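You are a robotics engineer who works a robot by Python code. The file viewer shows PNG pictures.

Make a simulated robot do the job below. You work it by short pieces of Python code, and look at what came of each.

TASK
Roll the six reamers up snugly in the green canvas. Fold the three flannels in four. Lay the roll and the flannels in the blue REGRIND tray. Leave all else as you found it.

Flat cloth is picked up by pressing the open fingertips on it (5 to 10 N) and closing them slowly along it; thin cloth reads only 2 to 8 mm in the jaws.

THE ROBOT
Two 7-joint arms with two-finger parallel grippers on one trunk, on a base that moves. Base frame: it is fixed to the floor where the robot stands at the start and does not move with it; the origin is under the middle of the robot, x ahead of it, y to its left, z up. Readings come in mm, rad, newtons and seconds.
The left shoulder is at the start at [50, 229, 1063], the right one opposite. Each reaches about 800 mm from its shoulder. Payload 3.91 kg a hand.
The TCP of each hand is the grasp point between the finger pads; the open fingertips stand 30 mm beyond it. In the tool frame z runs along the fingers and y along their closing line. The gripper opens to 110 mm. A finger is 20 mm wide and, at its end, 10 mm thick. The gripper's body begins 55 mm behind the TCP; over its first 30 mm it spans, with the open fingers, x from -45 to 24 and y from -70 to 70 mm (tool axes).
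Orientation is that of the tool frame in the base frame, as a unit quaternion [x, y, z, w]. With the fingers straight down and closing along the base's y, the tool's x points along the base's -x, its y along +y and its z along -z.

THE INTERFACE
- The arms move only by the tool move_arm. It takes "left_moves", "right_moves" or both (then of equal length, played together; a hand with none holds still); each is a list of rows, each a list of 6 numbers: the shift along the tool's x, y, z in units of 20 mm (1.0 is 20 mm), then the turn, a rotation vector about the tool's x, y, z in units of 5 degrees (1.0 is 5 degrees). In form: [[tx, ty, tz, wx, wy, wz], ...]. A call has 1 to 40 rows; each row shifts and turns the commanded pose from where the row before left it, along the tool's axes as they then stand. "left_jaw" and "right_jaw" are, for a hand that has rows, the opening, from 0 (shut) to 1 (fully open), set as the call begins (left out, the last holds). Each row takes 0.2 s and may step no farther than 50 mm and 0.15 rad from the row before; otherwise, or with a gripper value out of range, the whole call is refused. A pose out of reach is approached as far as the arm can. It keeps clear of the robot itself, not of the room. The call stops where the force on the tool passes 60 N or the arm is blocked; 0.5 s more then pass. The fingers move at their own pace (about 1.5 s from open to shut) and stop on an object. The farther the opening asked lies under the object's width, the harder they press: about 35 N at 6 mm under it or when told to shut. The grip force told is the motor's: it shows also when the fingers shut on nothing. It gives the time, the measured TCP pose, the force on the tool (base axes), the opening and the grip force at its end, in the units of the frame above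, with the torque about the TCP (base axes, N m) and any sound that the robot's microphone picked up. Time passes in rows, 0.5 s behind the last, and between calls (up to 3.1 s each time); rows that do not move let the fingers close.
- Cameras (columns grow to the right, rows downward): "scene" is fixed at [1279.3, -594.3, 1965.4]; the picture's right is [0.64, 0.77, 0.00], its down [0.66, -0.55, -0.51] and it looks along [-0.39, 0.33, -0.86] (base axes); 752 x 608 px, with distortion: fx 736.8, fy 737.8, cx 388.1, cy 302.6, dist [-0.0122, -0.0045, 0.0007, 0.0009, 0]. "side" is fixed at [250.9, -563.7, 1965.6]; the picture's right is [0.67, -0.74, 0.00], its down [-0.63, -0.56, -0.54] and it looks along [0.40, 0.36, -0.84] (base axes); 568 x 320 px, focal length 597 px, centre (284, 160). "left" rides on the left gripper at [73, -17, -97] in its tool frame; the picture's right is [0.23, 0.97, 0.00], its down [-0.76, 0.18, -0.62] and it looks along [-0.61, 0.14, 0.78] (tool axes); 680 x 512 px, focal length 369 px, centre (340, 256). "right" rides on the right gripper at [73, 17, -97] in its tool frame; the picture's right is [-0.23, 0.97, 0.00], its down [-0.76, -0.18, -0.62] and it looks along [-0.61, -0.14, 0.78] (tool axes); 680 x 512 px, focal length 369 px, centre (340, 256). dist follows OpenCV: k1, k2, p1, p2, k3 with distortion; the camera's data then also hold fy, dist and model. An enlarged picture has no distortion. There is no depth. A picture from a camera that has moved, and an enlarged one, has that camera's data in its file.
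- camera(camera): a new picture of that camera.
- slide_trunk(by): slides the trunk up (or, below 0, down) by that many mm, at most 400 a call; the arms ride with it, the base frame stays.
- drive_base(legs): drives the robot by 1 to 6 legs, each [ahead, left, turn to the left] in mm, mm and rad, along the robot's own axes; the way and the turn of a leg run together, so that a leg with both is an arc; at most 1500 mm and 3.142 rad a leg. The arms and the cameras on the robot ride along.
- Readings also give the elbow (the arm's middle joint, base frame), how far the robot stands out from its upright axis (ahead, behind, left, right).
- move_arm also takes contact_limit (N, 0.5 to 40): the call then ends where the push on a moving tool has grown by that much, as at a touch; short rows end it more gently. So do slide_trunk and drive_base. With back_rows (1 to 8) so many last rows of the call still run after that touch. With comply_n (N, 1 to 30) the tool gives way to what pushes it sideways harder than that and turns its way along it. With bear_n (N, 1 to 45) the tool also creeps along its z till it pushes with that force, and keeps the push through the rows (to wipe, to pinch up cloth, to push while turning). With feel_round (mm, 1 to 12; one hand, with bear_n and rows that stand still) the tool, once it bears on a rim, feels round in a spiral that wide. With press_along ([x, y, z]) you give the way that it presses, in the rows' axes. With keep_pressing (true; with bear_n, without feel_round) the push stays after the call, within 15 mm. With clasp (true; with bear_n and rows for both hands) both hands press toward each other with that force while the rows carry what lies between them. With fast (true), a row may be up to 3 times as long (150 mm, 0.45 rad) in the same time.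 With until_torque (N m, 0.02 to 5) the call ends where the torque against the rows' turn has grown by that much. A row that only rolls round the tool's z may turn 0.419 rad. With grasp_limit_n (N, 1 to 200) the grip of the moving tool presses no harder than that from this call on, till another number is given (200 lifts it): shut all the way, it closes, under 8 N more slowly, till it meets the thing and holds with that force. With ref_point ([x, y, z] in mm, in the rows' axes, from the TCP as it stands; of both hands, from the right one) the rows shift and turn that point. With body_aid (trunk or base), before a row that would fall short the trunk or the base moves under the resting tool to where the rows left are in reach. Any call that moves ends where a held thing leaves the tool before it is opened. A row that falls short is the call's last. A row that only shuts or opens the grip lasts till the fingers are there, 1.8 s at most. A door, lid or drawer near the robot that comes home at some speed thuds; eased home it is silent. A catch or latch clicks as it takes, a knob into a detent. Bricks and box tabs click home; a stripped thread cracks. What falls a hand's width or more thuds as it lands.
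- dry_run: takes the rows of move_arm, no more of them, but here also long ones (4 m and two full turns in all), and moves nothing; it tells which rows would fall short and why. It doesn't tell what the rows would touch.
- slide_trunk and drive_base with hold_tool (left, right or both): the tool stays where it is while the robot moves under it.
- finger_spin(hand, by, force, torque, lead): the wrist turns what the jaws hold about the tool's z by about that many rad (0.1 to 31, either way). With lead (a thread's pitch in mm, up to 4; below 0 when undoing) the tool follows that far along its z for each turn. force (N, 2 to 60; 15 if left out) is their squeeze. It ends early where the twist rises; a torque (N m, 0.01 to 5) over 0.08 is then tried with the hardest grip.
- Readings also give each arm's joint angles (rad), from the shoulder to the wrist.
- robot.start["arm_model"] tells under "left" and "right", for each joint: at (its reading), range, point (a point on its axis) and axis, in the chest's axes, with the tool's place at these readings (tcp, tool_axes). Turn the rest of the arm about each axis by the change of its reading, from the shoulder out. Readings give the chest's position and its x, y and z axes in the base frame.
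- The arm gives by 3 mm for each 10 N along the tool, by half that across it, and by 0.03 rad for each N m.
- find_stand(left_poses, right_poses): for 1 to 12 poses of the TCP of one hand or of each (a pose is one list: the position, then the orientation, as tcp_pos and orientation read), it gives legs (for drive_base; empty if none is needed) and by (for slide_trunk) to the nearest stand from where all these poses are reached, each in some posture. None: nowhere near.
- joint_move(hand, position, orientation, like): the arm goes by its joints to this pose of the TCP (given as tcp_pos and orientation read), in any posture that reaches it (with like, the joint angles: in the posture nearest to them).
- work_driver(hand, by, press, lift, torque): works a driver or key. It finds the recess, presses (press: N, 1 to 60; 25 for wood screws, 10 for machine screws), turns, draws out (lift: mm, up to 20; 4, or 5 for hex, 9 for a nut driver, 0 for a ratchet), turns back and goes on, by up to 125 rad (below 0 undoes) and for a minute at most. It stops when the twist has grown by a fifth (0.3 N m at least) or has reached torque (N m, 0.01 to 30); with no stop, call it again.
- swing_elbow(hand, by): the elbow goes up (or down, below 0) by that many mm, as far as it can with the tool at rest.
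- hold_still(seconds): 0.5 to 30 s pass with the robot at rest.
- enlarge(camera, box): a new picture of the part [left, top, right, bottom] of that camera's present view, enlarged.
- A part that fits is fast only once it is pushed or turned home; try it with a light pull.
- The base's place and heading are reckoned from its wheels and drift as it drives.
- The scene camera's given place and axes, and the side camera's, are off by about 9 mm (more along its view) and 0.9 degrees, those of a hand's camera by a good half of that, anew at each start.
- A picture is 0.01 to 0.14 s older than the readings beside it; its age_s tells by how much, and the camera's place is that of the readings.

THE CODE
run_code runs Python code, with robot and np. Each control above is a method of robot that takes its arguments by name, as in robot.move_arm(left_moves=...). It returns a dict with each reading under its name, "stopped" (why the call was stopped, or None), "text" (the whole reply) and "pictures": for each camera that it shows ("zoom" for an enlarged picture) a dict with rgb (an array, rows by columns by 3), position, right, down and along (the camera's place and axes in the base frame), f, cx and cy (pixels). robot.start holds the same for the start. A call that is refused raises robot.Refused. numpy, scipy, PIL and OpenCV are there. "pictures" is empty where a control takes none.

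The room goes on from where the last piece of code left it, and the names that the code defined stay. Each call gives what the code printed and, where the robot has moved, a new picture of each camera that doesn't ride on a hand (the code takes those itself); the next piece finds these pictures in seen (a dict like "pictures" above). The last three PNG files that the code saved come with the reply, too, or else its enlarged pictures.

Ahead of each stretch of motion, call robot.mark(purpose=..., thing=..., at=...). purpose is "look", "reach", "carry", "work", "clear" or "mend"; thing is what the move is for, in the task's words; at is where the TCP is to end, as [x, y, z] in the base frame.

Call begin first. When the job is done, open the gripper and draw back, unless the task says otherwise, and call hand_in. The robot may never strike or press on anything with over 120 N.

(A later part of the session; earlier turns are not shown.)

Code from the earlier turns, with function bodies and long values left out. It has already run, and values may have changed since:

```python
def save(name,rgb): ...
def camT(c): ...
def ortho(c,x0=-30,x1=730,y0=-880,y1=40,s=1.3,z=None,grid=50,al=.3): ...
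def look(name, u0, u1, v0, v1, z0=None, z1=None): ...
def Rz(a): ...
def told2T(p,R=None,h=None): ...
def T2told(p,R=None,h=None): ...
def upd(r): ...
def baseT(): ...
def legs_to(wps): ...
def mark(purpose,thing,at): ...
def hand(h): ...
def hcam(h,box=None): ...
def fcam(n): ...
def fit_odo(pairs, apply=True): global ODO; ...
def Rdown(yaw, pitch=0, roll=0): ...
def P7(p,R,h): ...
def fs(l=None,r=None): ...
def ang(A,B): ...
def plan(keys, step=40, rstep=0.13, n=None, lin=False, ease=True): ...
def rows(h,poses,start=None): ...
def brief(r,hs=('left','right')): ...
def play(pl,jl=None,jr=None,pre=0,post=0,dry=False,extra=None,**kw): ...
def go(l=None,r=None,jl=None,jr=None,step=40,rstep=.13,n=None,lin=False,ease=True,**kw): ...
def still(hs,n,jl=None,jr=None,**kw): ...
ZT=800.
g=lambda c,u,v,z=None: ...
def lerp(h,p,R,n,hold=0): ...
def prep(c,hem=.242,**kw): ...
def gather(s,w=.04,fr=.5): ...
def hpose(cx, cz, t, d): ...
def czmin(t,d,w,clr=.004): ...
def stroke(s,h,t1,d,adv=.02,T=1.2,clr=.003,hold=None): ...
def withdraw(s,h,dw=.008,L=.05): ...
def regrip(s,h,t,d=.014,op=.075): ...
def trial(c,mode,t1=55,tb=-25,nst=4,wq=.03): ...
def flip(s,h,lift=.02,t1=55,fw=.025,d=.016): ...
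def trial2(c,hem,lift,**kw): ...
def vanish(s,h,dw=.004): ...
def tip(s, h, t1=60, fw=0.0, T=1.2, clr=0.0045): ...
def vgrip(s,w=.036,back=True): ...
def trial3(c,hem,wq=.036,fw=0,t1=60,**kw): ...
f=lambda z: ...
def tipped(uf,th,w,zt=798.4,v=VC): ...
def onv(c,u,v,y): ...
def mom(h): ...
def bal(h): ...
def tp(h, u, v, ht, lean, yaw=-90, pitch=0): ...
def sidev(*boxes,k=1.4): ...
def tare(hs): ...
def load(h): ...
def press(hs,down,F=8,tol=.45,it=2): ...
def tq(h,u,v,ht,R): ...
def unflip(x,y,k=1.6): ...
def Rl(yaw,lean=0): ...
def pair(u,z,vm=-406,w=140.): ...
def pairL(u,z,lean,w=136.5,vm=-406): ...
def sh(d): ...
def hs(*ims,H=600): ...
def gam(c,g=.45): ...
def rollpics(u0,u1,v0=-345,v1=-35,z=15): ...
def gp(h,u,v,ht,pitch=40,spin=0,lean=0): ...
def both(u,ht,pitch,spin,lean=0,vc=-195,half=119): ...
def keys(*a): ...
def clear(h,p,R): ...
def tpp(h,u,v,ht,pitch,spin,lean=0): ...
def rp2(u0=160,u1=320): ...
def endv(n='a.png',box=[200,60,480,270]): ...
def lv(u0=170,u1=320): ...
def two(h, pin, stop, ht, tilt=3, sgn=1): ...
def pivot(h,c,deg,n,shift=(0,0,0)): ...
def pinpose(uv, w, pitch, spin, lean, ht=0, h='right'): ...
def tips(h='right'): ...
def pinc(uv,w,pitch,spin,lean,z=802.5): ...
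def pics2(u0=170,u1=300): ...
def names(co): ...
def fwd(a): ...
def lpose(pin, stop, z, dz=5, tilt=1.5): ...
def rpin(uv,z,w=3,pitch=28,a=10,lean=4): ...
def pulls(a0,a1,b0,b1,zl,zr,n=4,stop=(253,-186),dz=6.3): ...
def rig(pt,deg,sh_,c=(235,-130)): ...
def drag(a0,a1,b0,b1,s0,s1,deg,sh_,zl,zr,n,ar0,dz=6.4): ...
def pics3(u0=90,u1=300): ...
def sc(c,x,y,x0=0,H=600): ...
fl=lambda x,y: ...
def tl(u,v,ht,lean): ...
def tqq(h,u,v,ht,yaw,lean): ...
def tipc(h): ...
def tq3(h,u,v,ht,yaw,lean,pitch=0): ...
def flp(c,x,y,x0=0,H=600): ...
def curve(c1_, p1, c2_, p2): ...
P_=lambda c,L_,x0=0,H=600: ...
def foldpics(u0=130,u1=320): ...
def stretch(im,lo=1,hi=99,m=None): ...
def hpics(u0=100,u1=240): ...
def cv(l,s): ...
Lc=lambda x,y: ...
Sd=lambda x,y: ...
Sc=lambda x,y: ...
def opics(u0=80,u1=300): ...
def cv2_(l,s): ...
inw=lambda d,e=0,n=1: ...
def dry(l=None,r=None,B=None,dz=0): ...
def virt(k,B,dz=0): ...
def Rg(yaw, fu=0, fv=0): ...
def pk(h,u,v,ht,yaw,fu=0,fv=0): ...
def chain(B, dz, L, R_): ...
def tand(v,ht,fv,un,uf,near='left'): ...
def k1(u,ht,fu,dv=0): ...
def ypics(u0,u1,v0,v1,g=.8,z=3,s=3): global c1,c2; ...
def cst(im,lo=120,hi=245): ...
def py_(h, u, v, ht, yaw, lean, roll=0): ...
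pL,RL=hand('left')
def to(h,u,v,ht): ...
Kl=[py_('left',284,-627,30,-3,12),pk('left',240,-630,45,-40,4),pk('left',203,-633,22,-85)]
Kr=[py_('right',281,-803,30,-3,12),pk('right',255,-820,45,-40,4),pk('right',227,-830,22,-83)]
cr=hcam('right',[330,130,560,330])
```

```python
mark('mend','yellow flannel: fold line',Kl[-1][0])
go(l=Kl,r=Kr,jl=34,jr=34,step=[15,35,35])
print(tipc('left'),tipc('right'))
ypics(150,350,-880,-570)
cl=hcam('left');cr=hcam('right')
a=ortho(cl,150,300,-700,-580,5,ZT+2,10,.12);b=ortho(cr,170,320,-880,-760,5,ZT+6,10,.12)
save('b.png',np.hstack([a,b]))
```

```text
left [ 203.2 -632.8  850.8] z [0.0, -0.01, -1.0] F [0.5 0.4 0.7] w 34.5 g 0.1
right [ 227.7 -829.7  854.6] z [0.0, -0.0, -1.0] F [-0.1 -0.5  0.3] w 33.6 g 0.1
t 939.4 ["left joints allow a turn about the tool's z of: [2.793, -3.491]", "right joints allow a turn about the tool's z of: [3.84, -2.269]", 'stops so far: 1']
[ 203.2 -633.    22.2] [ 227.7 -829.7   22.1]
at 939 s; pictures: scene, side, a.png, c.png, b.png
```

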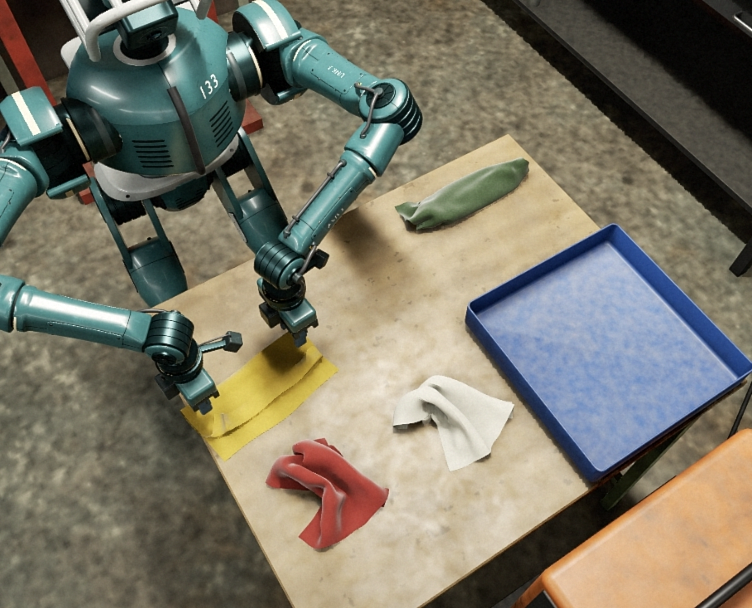

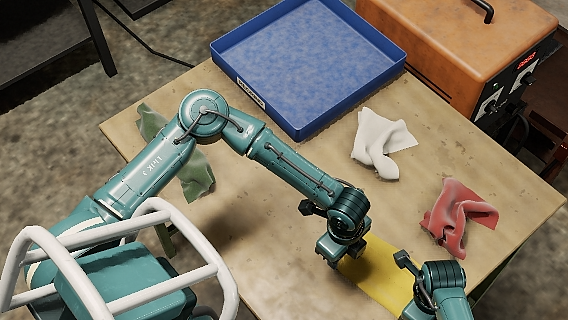

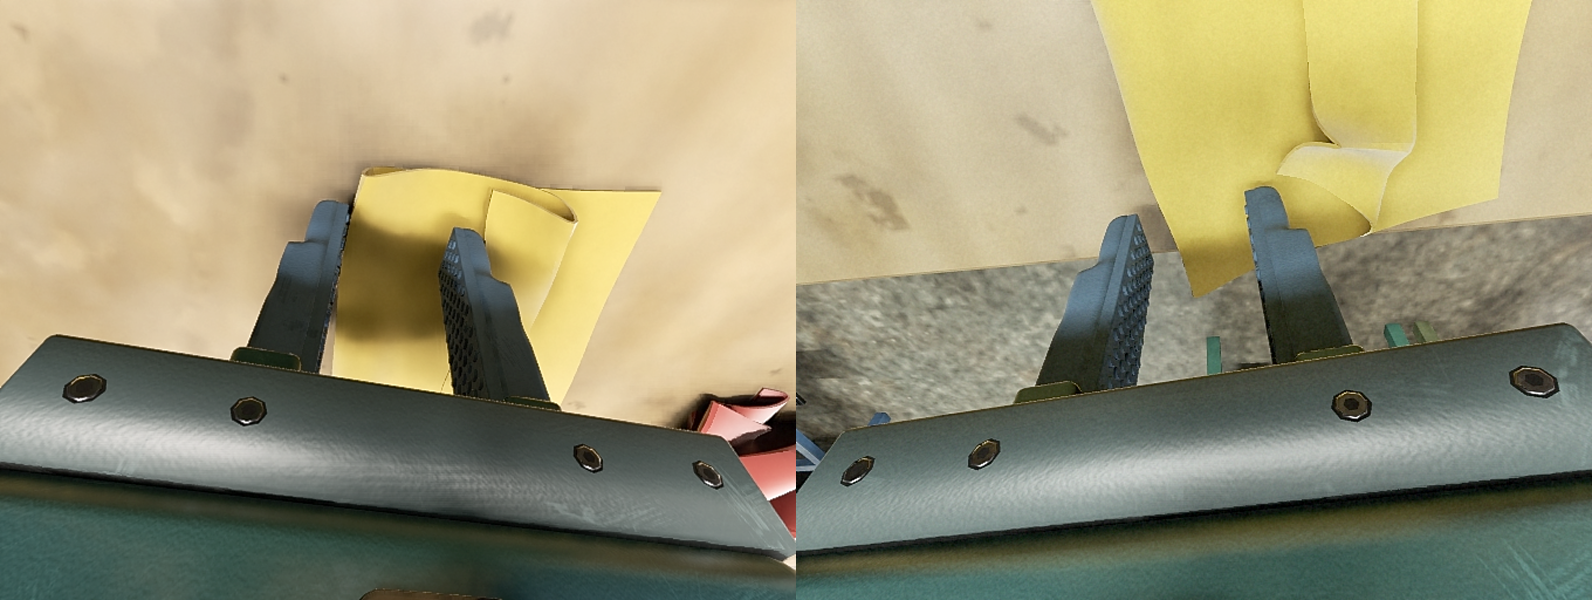

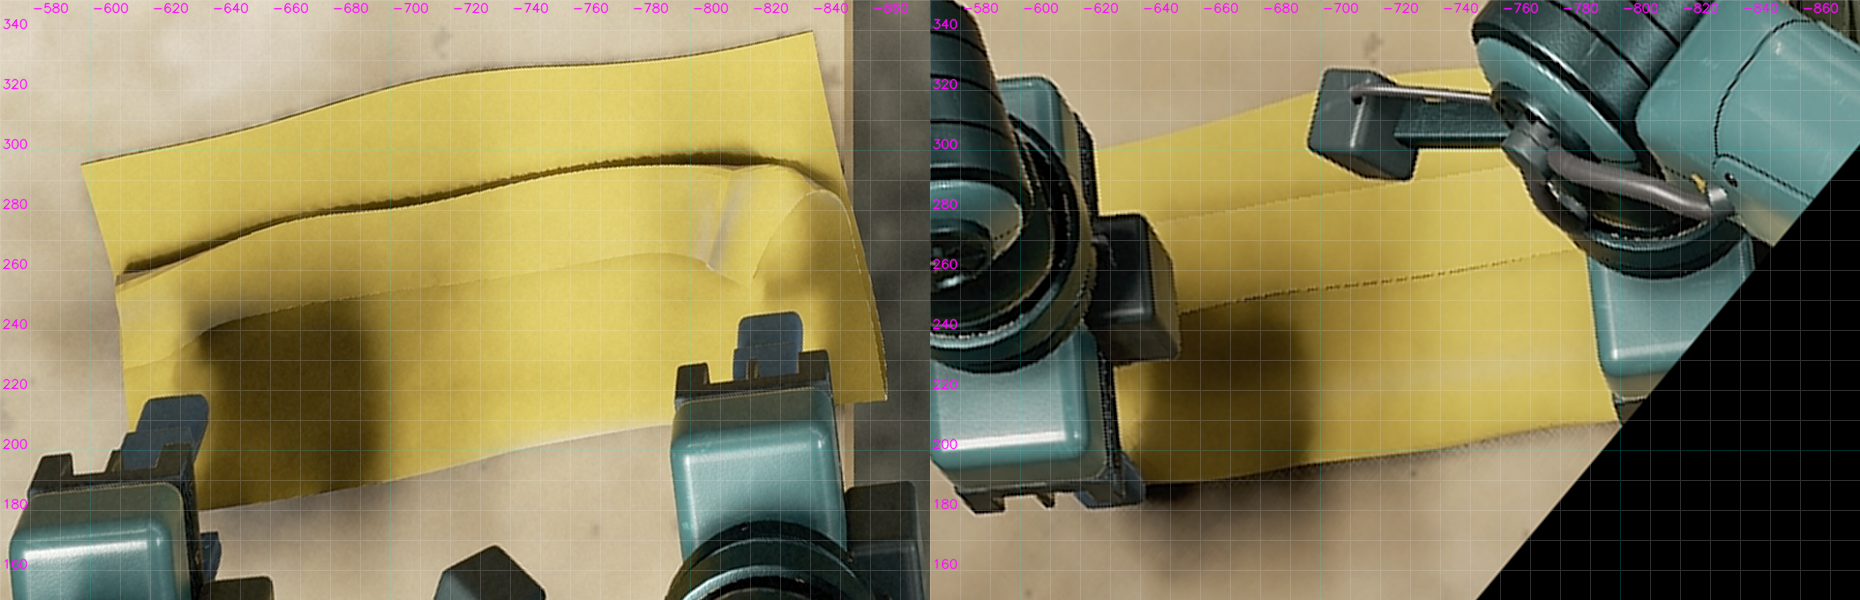

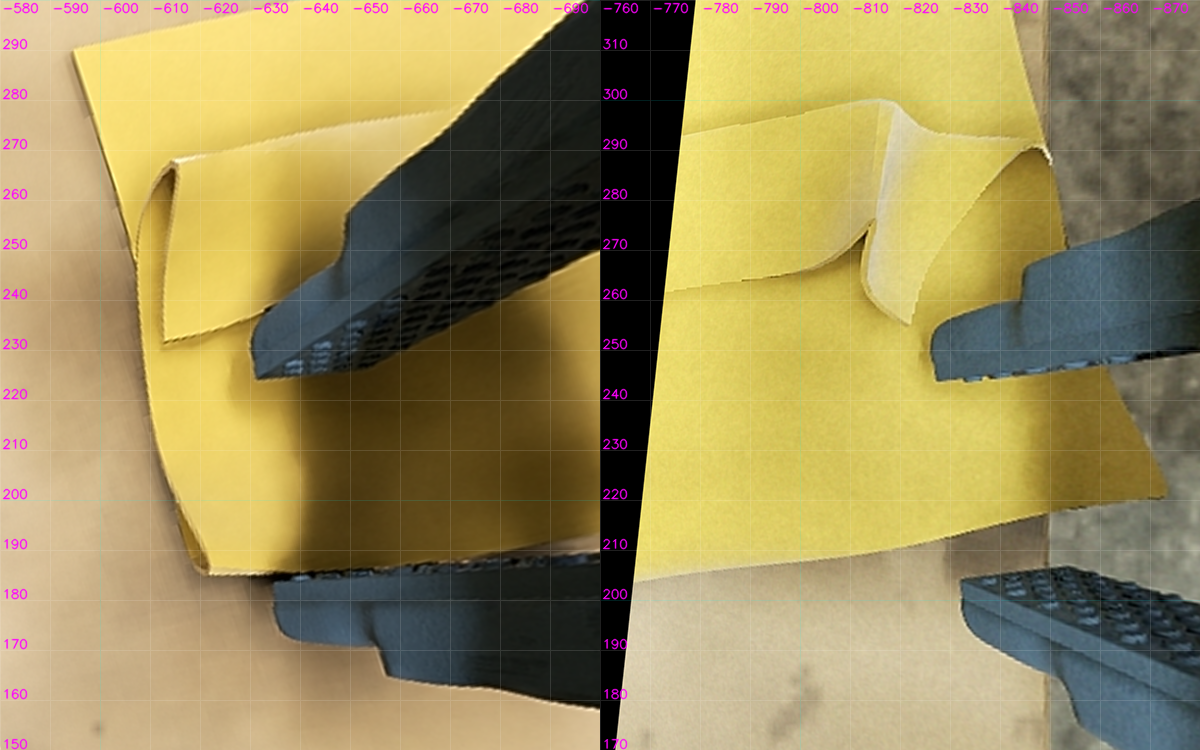

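```python
mark('mend','yellow flannel: fold line',pk('left',199,-631,0,-85)[0])
go(l=[pk('left',198,-631,6,-85)],r=[pk('right',225.5,-832,6,-83)],jl=31,jr=30,n=3)
press(['left','right'],5,F=6,it=0)
still(['left','right'],7,jl=0,jr=0,bear_n=6)
print(tipc('left'),tipc('right'))
ypics(150,350,-880,-570)
```

```text
left [ 198.5 -630.2  834.4] z [-0.0, 0.01, -1.0] F [0.3 0.4 0.6] w 31.5 g 0.1
right [ 225.2 -832.3  837.8] z [0.0, -0.0, -1.0] F [-0.3 -0.4  0.3] w 29.7 g 0.0
t 940.5 ["left joints allow a turn about the tool's z of: [2.793, -3.491]", "right joints allow a turn about the tool's z of: [3.84, -2.269]", 'stops so far: 1']
left [ 197.6 -630.7  829.7] z [0.0, 0.01, -1.0] F [-0.4  1.5  8. ] w 31.5 g 0.0
right [ 225.3 -832.3  834. ] z [0.01, 0.0, -1.0] F [-1.5 -1.5  6.3] w 29.4 g 0.1
t 941.6 ["left joints allow a turn about the tool's z of: [2.793, -3.491]", "right joints allow a turn about the tool's z of: [3.84, -2.269]", 'stops so far: 1']
left balance -0.87 N 7.4 corr -0.41
right balance -0.98 N 6.0 corr -0.36
left [ 197.1 -630.9  829.9] z [0.0, -0.0, -1.0] F [-0.9 -0.4  6.2] w 2.4 g 34.4
right [ 225.4 -831.9  834. ] z [0.0, 0.01, -1.0] F [-0.8  0.   6.1] w 2.1 g 35.0
t 943.8 ["left joints allow a turn about the tool's z of: [2.793, -3.491]", "right joints allow a turn about the tool's z of: [3.84, -2.269]", 'stops so far: 1']
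[ 197.1 -631.     1.3] [ 225.6 -831.7    1.5]
at 944 s; pictures: scene, side, a.png, b.png, c.png
```

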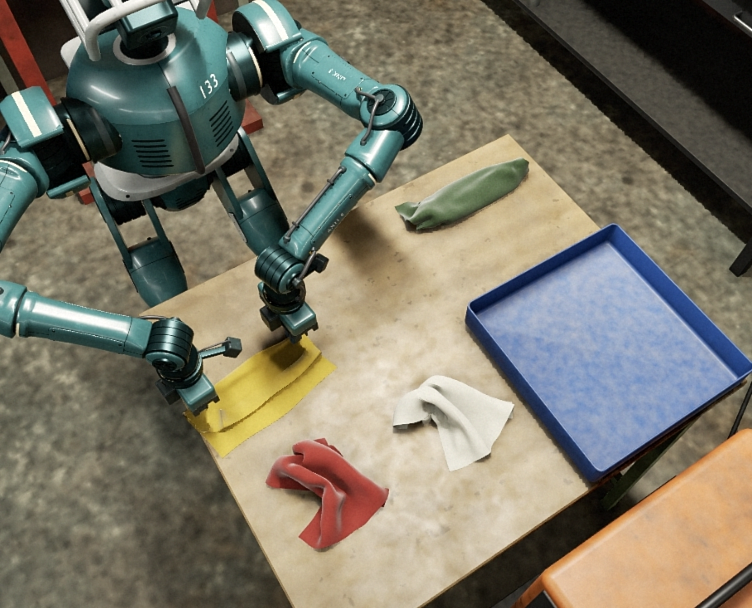

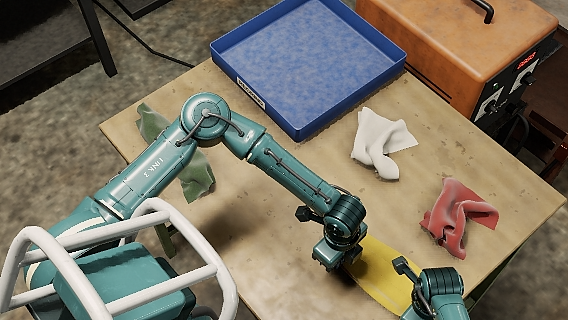

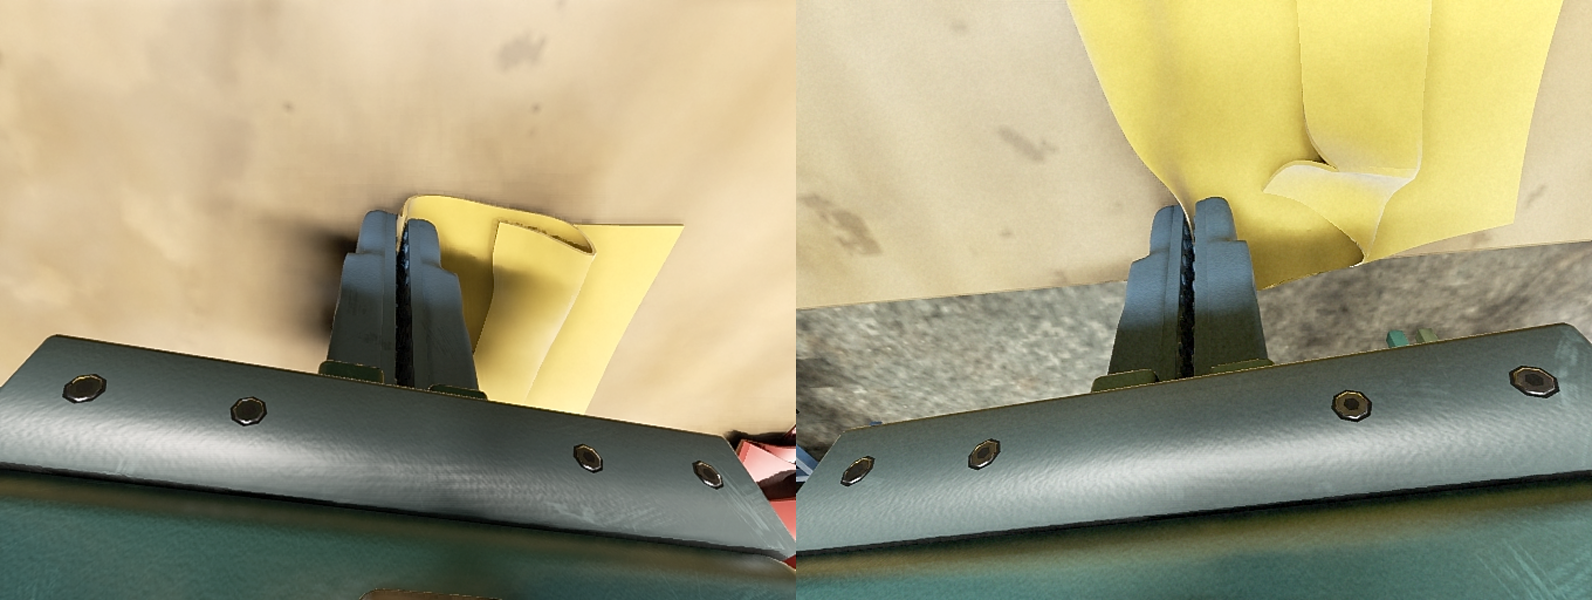

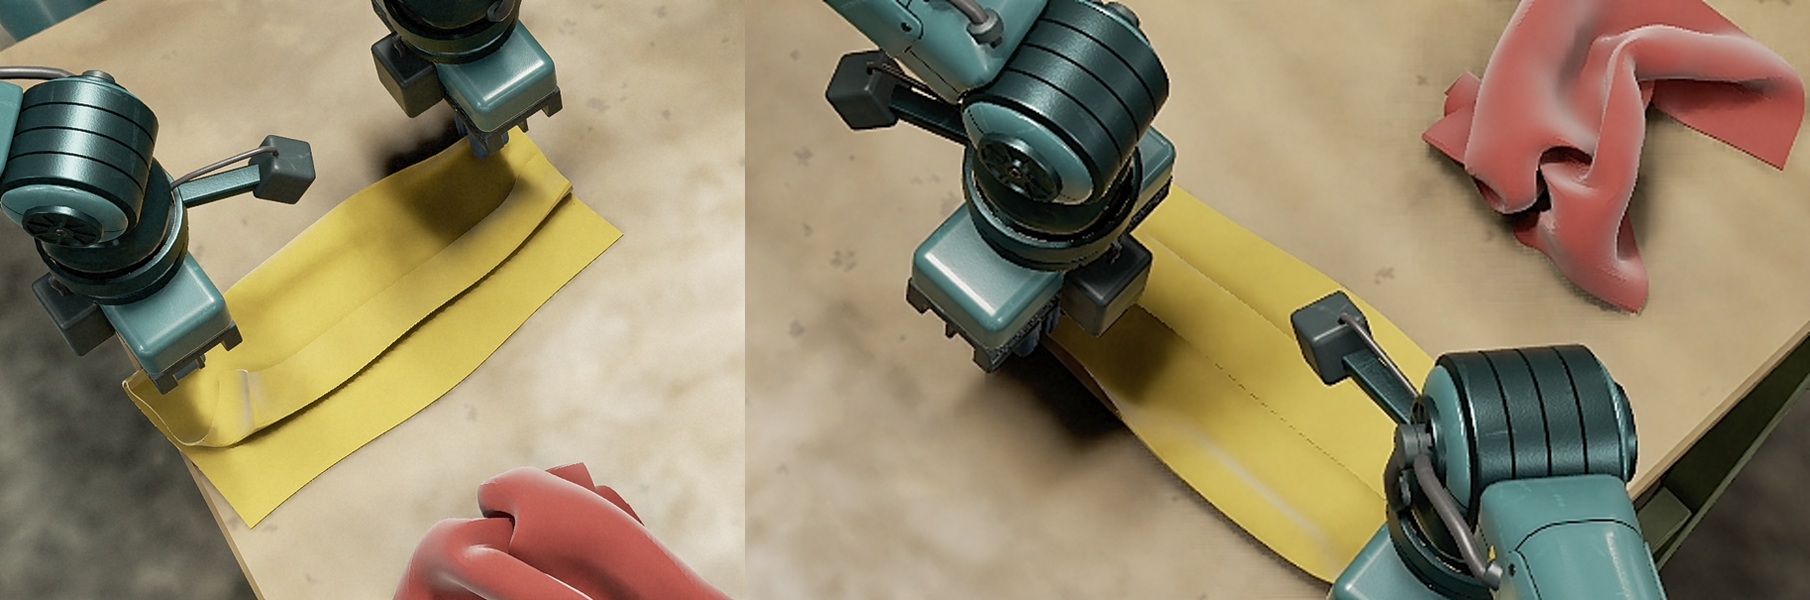

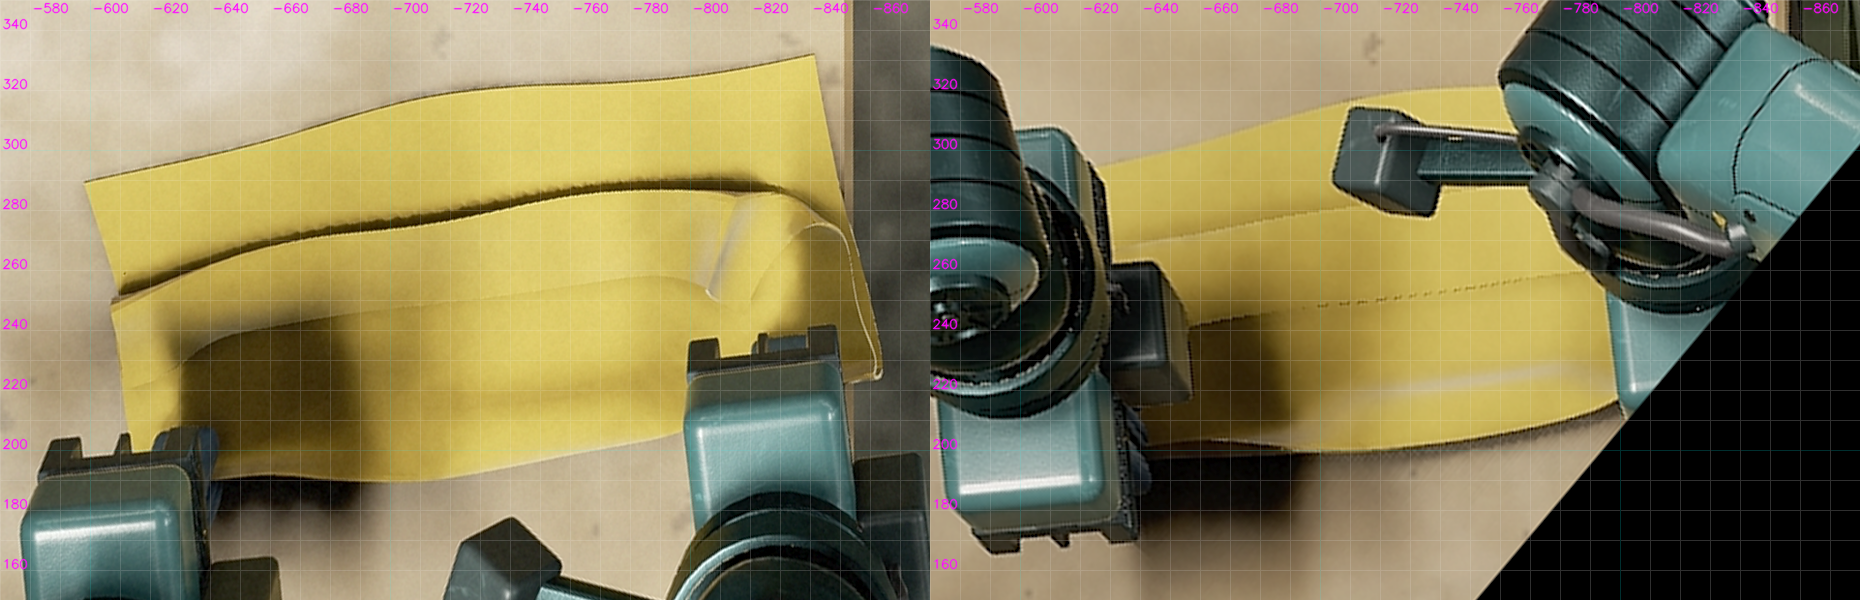

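```python
Kl=[pk('left',206,-628,30,-86),pk('left',250,-610,105,-89),pk('left',285,-598,150,-90)]
Kr=[pk('right',231,-829,30,-84),pk('right',260,-812,105,-88),pk('right',285,-800.5,150,-90)]
o=go(l=Kl,r=Kr,dry=True)
if 'every row' in o['text']:
    mark('mend','yellow flannel',Kl[-1][0])
    go(l=Kl,r=Kr,step=[14,24,24])
    c1=look('scene',220,340,-860,-570,ZT,ZT+170);c2=look('side',220,340,-860,-570,ZT,ZT+170)
    save('a.png',hs(gam(hcam('left'),.8),gam(hcam('right'),.8)));save('b.png',hs(gam(c1,.8),gam(c2,.8)))
```

```text
6 rows: every row is in reach
left [ 285.2 -599.1  976.3] z [0.0, 0.01, -1.0] F [0.2 0.  0.5] w 2.4 g 35.4
right [ 284.9 -799.9  979.6] z [-0.01, -0.01, -1.0] F [-0.2 -0.   0.1] w 2.1 g 35.1
t 946.3 ["left joints allow a turn about the tool's z of: [2.269, -3.84]", "right joints allow a turn about the tool's z of: [4.014, -2.269]", 'stops so far: 1']
at 948 s; pictures: scene, side, a.png, b.png
```

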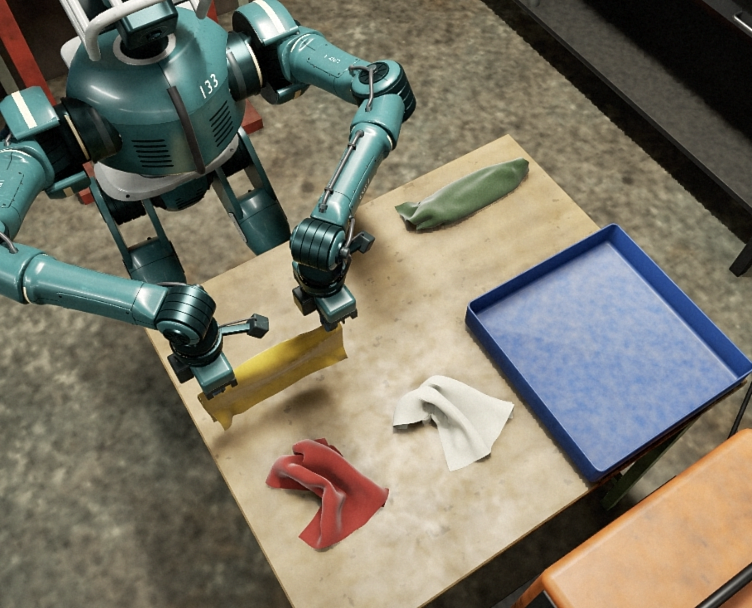

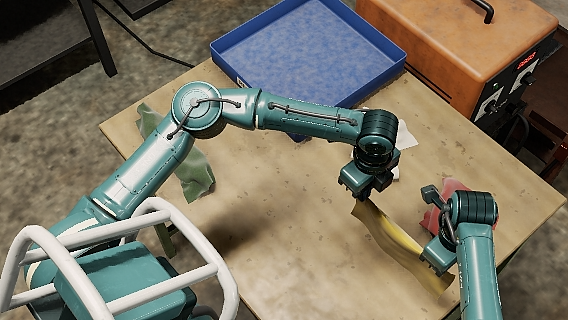

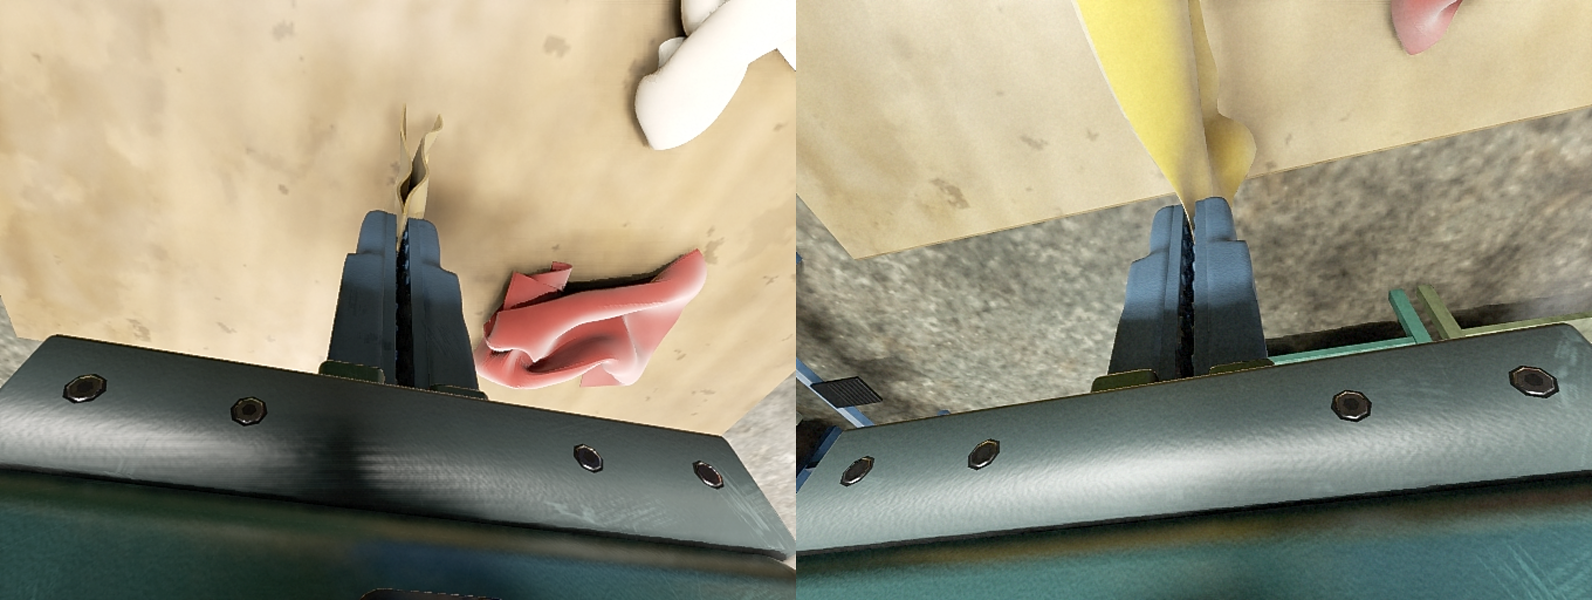

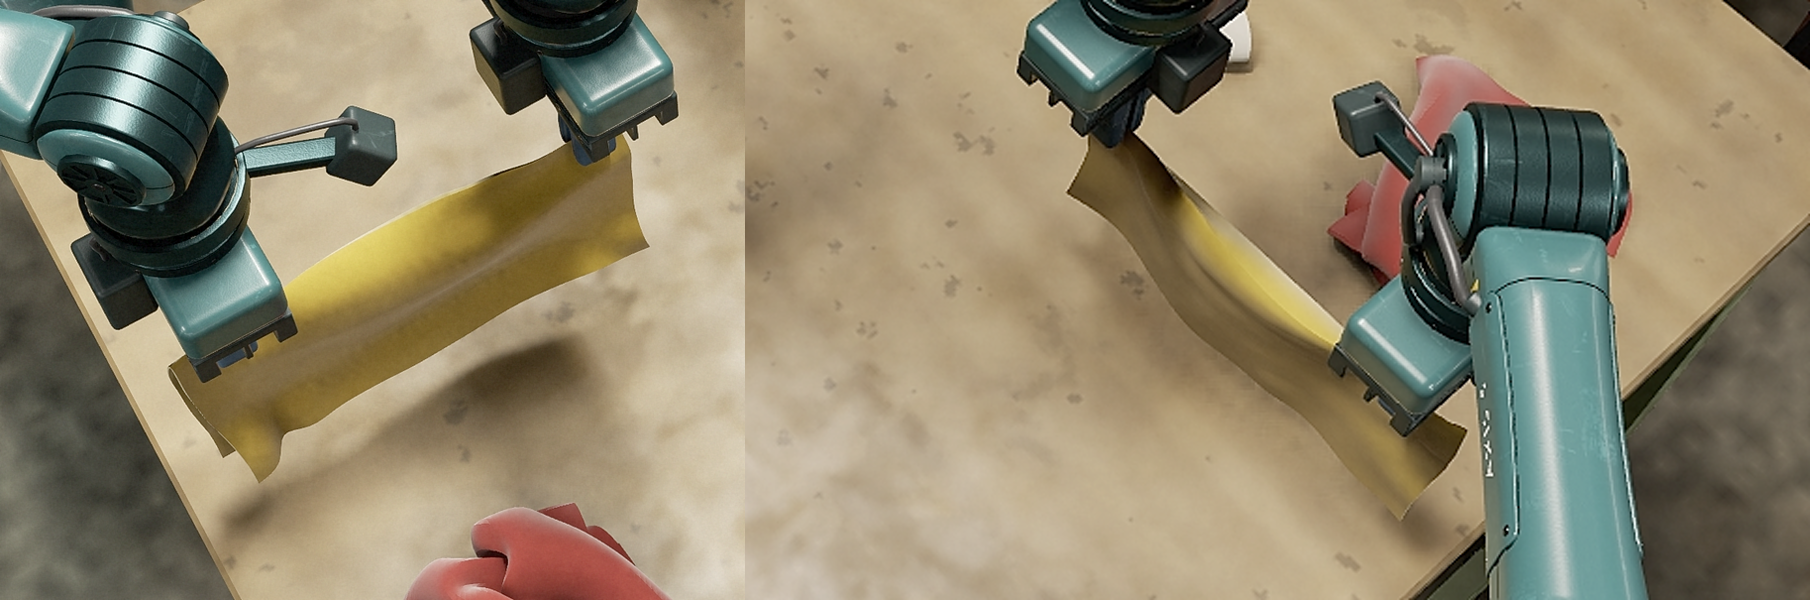

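```python
def k2(u,ht,fu,vl=-596,vr=-802): return pk('left',u,vl,ht,-90,fu),pk('right',u,vr,ht,-90,fu)
K=[k2(288,122,0),k2(262,88,-4),k2(215,42,-12),k2(172,14,-20),k2(160,7,-22)]
o=go(l=[k[0] for k in K],r=[k[1] for k in K],dry=True)
if 'every row' in o['text']:
    mark('work','yellow flannel',K[-1][0][0])
    go(l=[k[0] for k in K],r=[k[1] for k in K],step=[18,16,16,14,8])
    print(tipc('left'),tipc('right'))
    ypics(130,320,-860,-560)
```

```text
6 rows: every row is in reach
left [ 148.9 -596.2  836.3] z [0.37, 0.0, -0.93] F [ 0.5 -0.   0.6] w 2.4 g 35.3
right [ 149.1 -801.6  839.7] z [0.37, -0.0, -0.93] F [-0.   0.2  0.3] w 2.1 g 35.1
t 951.9 ["left joints allow a turn about the tool's z of: [3.316, -3.316]", "right joints allow a turn about the tool's z of: [3.142, -3.142]", 'stops so far: 1']
[ 160.  -596.2    9.8] [ 160.3 -801.6    9.4]
at 952 s; pictures: scene, side, a.png, b.png, c.png
```

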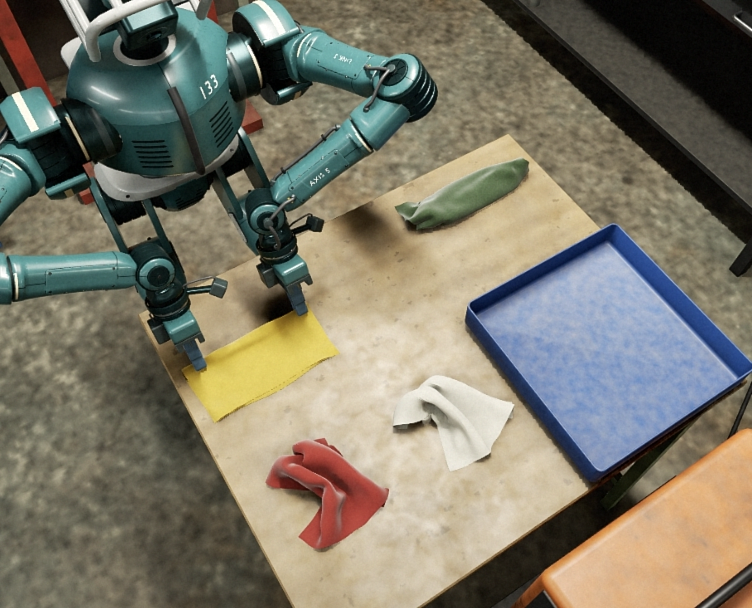

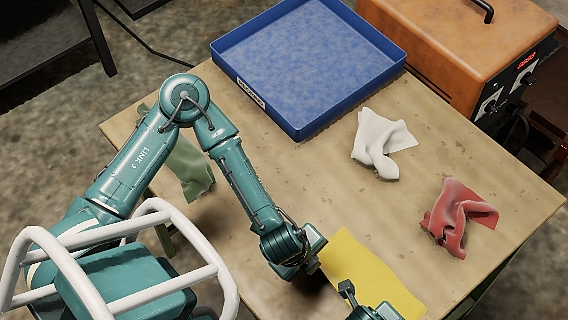

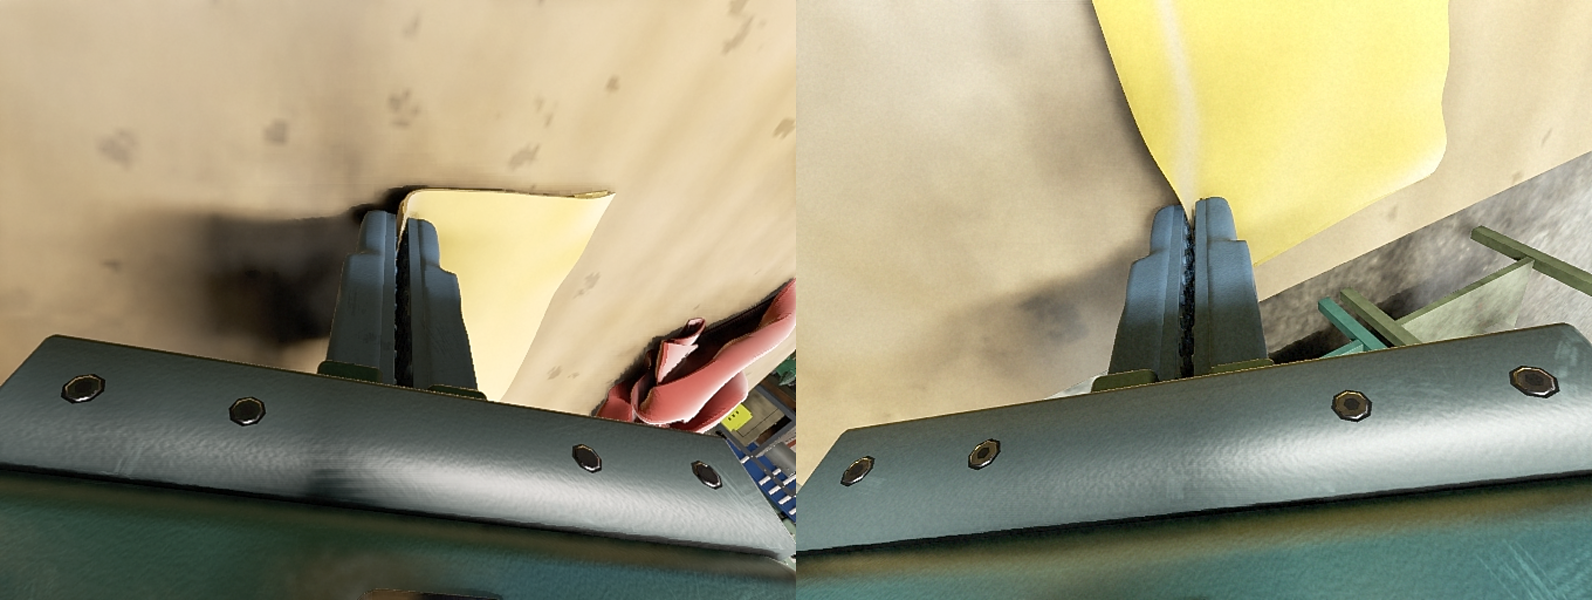

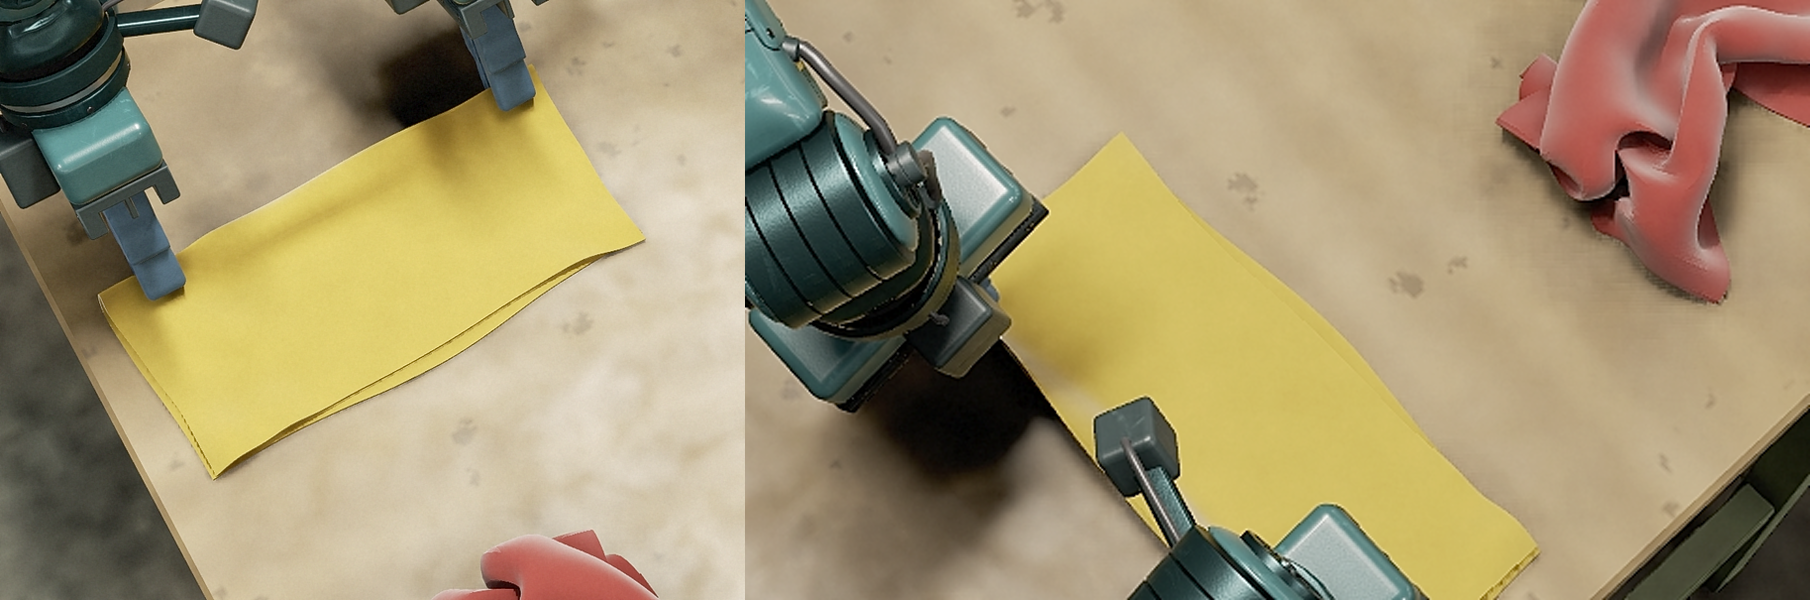

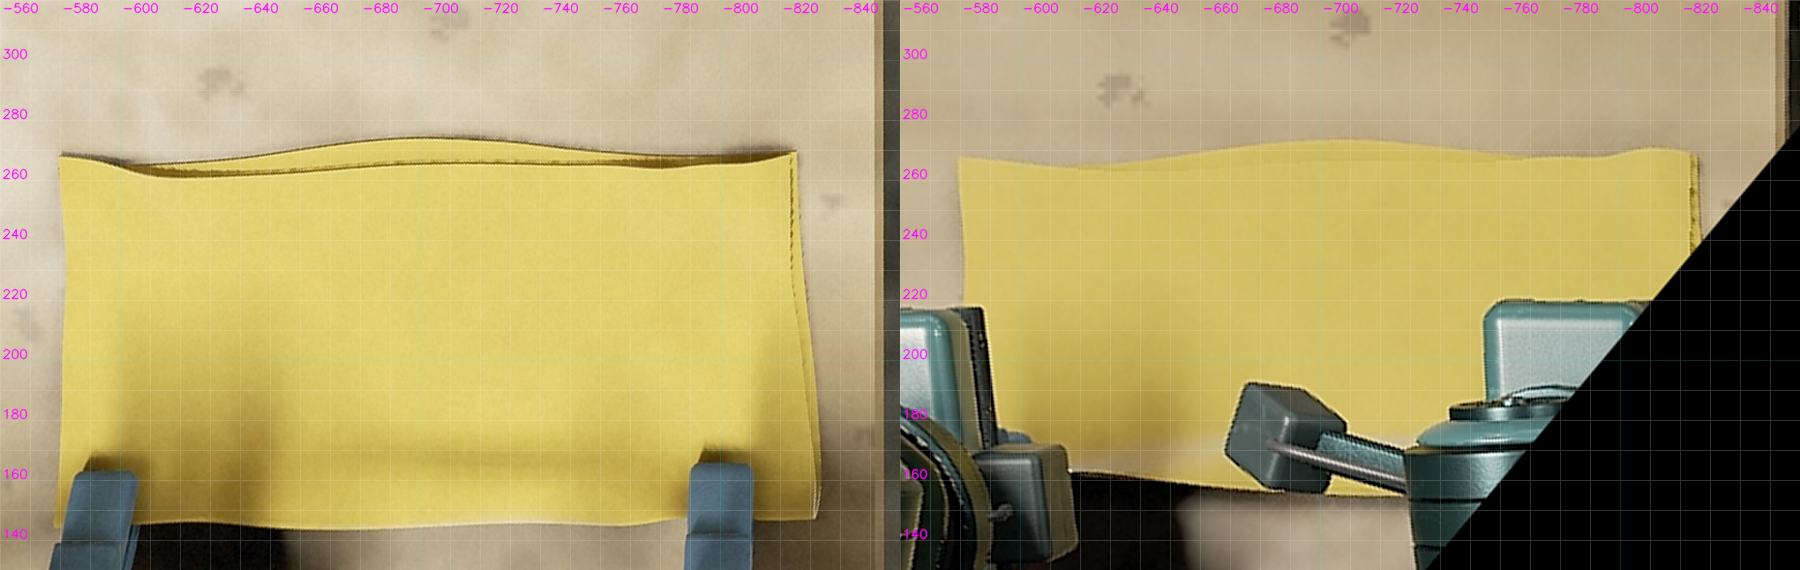

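```python
def td(un,uf,v,ht,ln=8,fv=0,dvf=0): return pk('left',un,v,ht,0,-ln,fv),pk('right',uf,v+dvf,ht,-180,ln,fv)
A=[(pk('left',157,-596,22,-88,-18),pk('right',157,-802,22,-92,-18)),(pk('left',158,-630,45,-45,-12),pk('right',245,-790,50,-140,0))]
for ln in (4,6,8,10):
    K=A+[td(162,256,-705,22,ln),td(162,256,-705,0,ln),td(162,256,-700,135,ln),td(162,256,-760,50,ln,-4),td(162,256,-825,5,ln,-8)]
    print(ln,end=' ');o=dry(l=[k[0] for k in K],r=[k[1] for k in K])
```

```text
4 7 rows: left hand would fall short: row 7 (row 7: joint 2 at its end (1 is at the shoulder); short by 9.0 mm and 0.0 rad; no clear posture reaches the last pose from here; it does with the base -71.0 mm ahead and -71.0 to the left; with body_aid the robot looks for a place from which the rows are in reach)
6 7 rows: left hand would fall short: row 7 (row 7: joint 2 at its end (1 is at the shoulder); short by 7.0 mm and 0.0 rad; no clear posture reaches the last pose from here; it does with the base -71.0 mm ahead and -71.0 to the left; with body_aid the robot looks for a place from which the rows are in reach)
8 7 rows: left hand would fall short: row 7 (row 7: joint 2 at its end (1 is at the shoulder); short by 6.0 mm and 0.0 rad; no clear posture reaches the last pose from here; it does with the base -71.0 mm ahead and -71.0 to the left; with body_aid the robot looks for a place from which the rows are in reach)
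10 7 rows: left hand would fall short: row 7 (row 7: joint 2 at its end (1 is at the shoulder); short by 4.0 mm and 0.0 rad; no clear posture reaches the last pose from here; it does with the base -71.0 mm ahead and -71.0 to the left; with body_aid the robot looks for a place from which the rows are in reach)
at 952 s; pictures: scene, side
```

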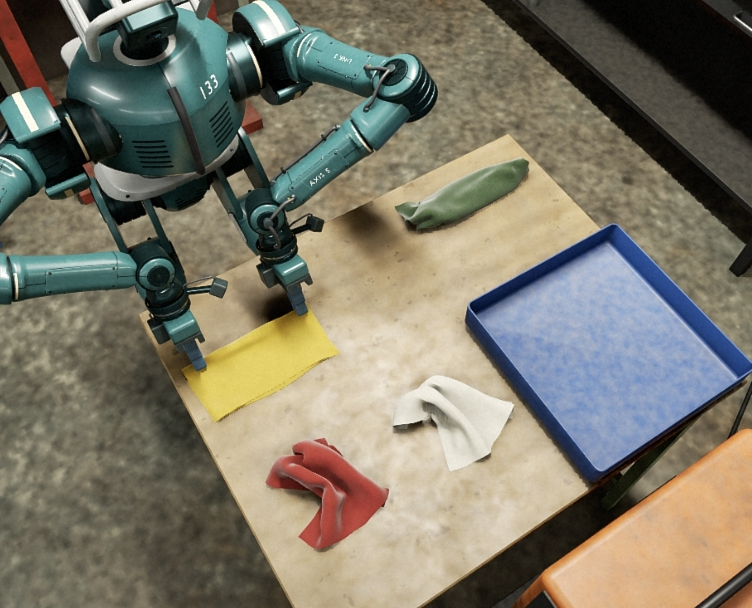

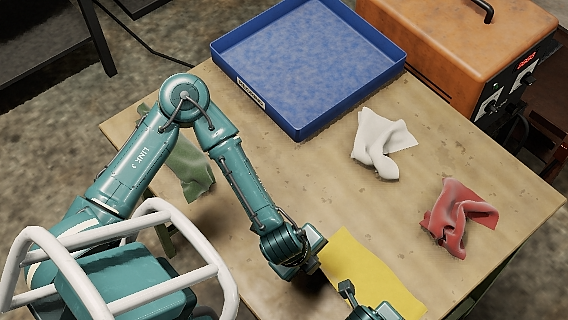

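```python
mark('clear','yellow flannel',A[0][0][0])
pl=plan({'left':[pk('left',158,-596,12,-90,-20),A[0][0]],'right':[pk('right',158,-802,12,-90,-20),A[0][1]]},step=5,n=3)
play(pl,jl=34,jr=34,pre=1)
K=[(pk('left',152,-612,42,-62,-14),pk('right',205,-803,50,-118,-6)),(pk('left',156,-650,45,-25,-10),pk('right',256,-770,48,-160,5)),td(161,255,-704,22,8)]
o=go(l=[k[0] for k in K],r=[k[1] for k in K],dry=True)
if 'every row' in o['text']:
    mark('reach','yellow flannel: middle line',K[-1][0][0])
    go(l=[k[0] for k in K],r=[k[1] for k in K],step=30)
    print(tipc('left'),tipc('right'))
    ypics(120,310,-860,-560)
```

```text
left [ 147.8 -596.3  852.3] z [0.31, -0.0, -0.95] F [0.3 0.4 0.3] w 34.5 g 0.0
right [ 148.3 -802.   855.7] z [0.31, 0.0, -0.95] F [-0.2 -0.2  0.1] w 34.2 g 0.0
t 953.6 ["left joints allow a turn about the tool's z of: [3.142, -3.142]", "right joints allow a turn about the tool's z of: [3.142, -2.967]", 'stops so far: 1']
16 rows: every row is in reach
left [ 157.  -703.4  851.8] z [0.14, -0.0, -0.99] F [0.5 0.4 0.5] w 34.5 g 0.0
right [ 258.6 -704.3  854.9] z [-0.13, 0.0, -0.99] F [-0.4 -0.2  0. ] w 34.2 g 0.0
t 957.3 ["left joints allow a turn about the tool's z of: [4.538, -1.396]", "right joints allow a turn about the tool's z of: [2.269, -3.84]", 'stops so far: 1']
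[ 161.2 -703.4   23.5] [ 254.6 -704.1   22.7]
at 957 s; pictures: scene, side, a.png, b.png, c.png
```

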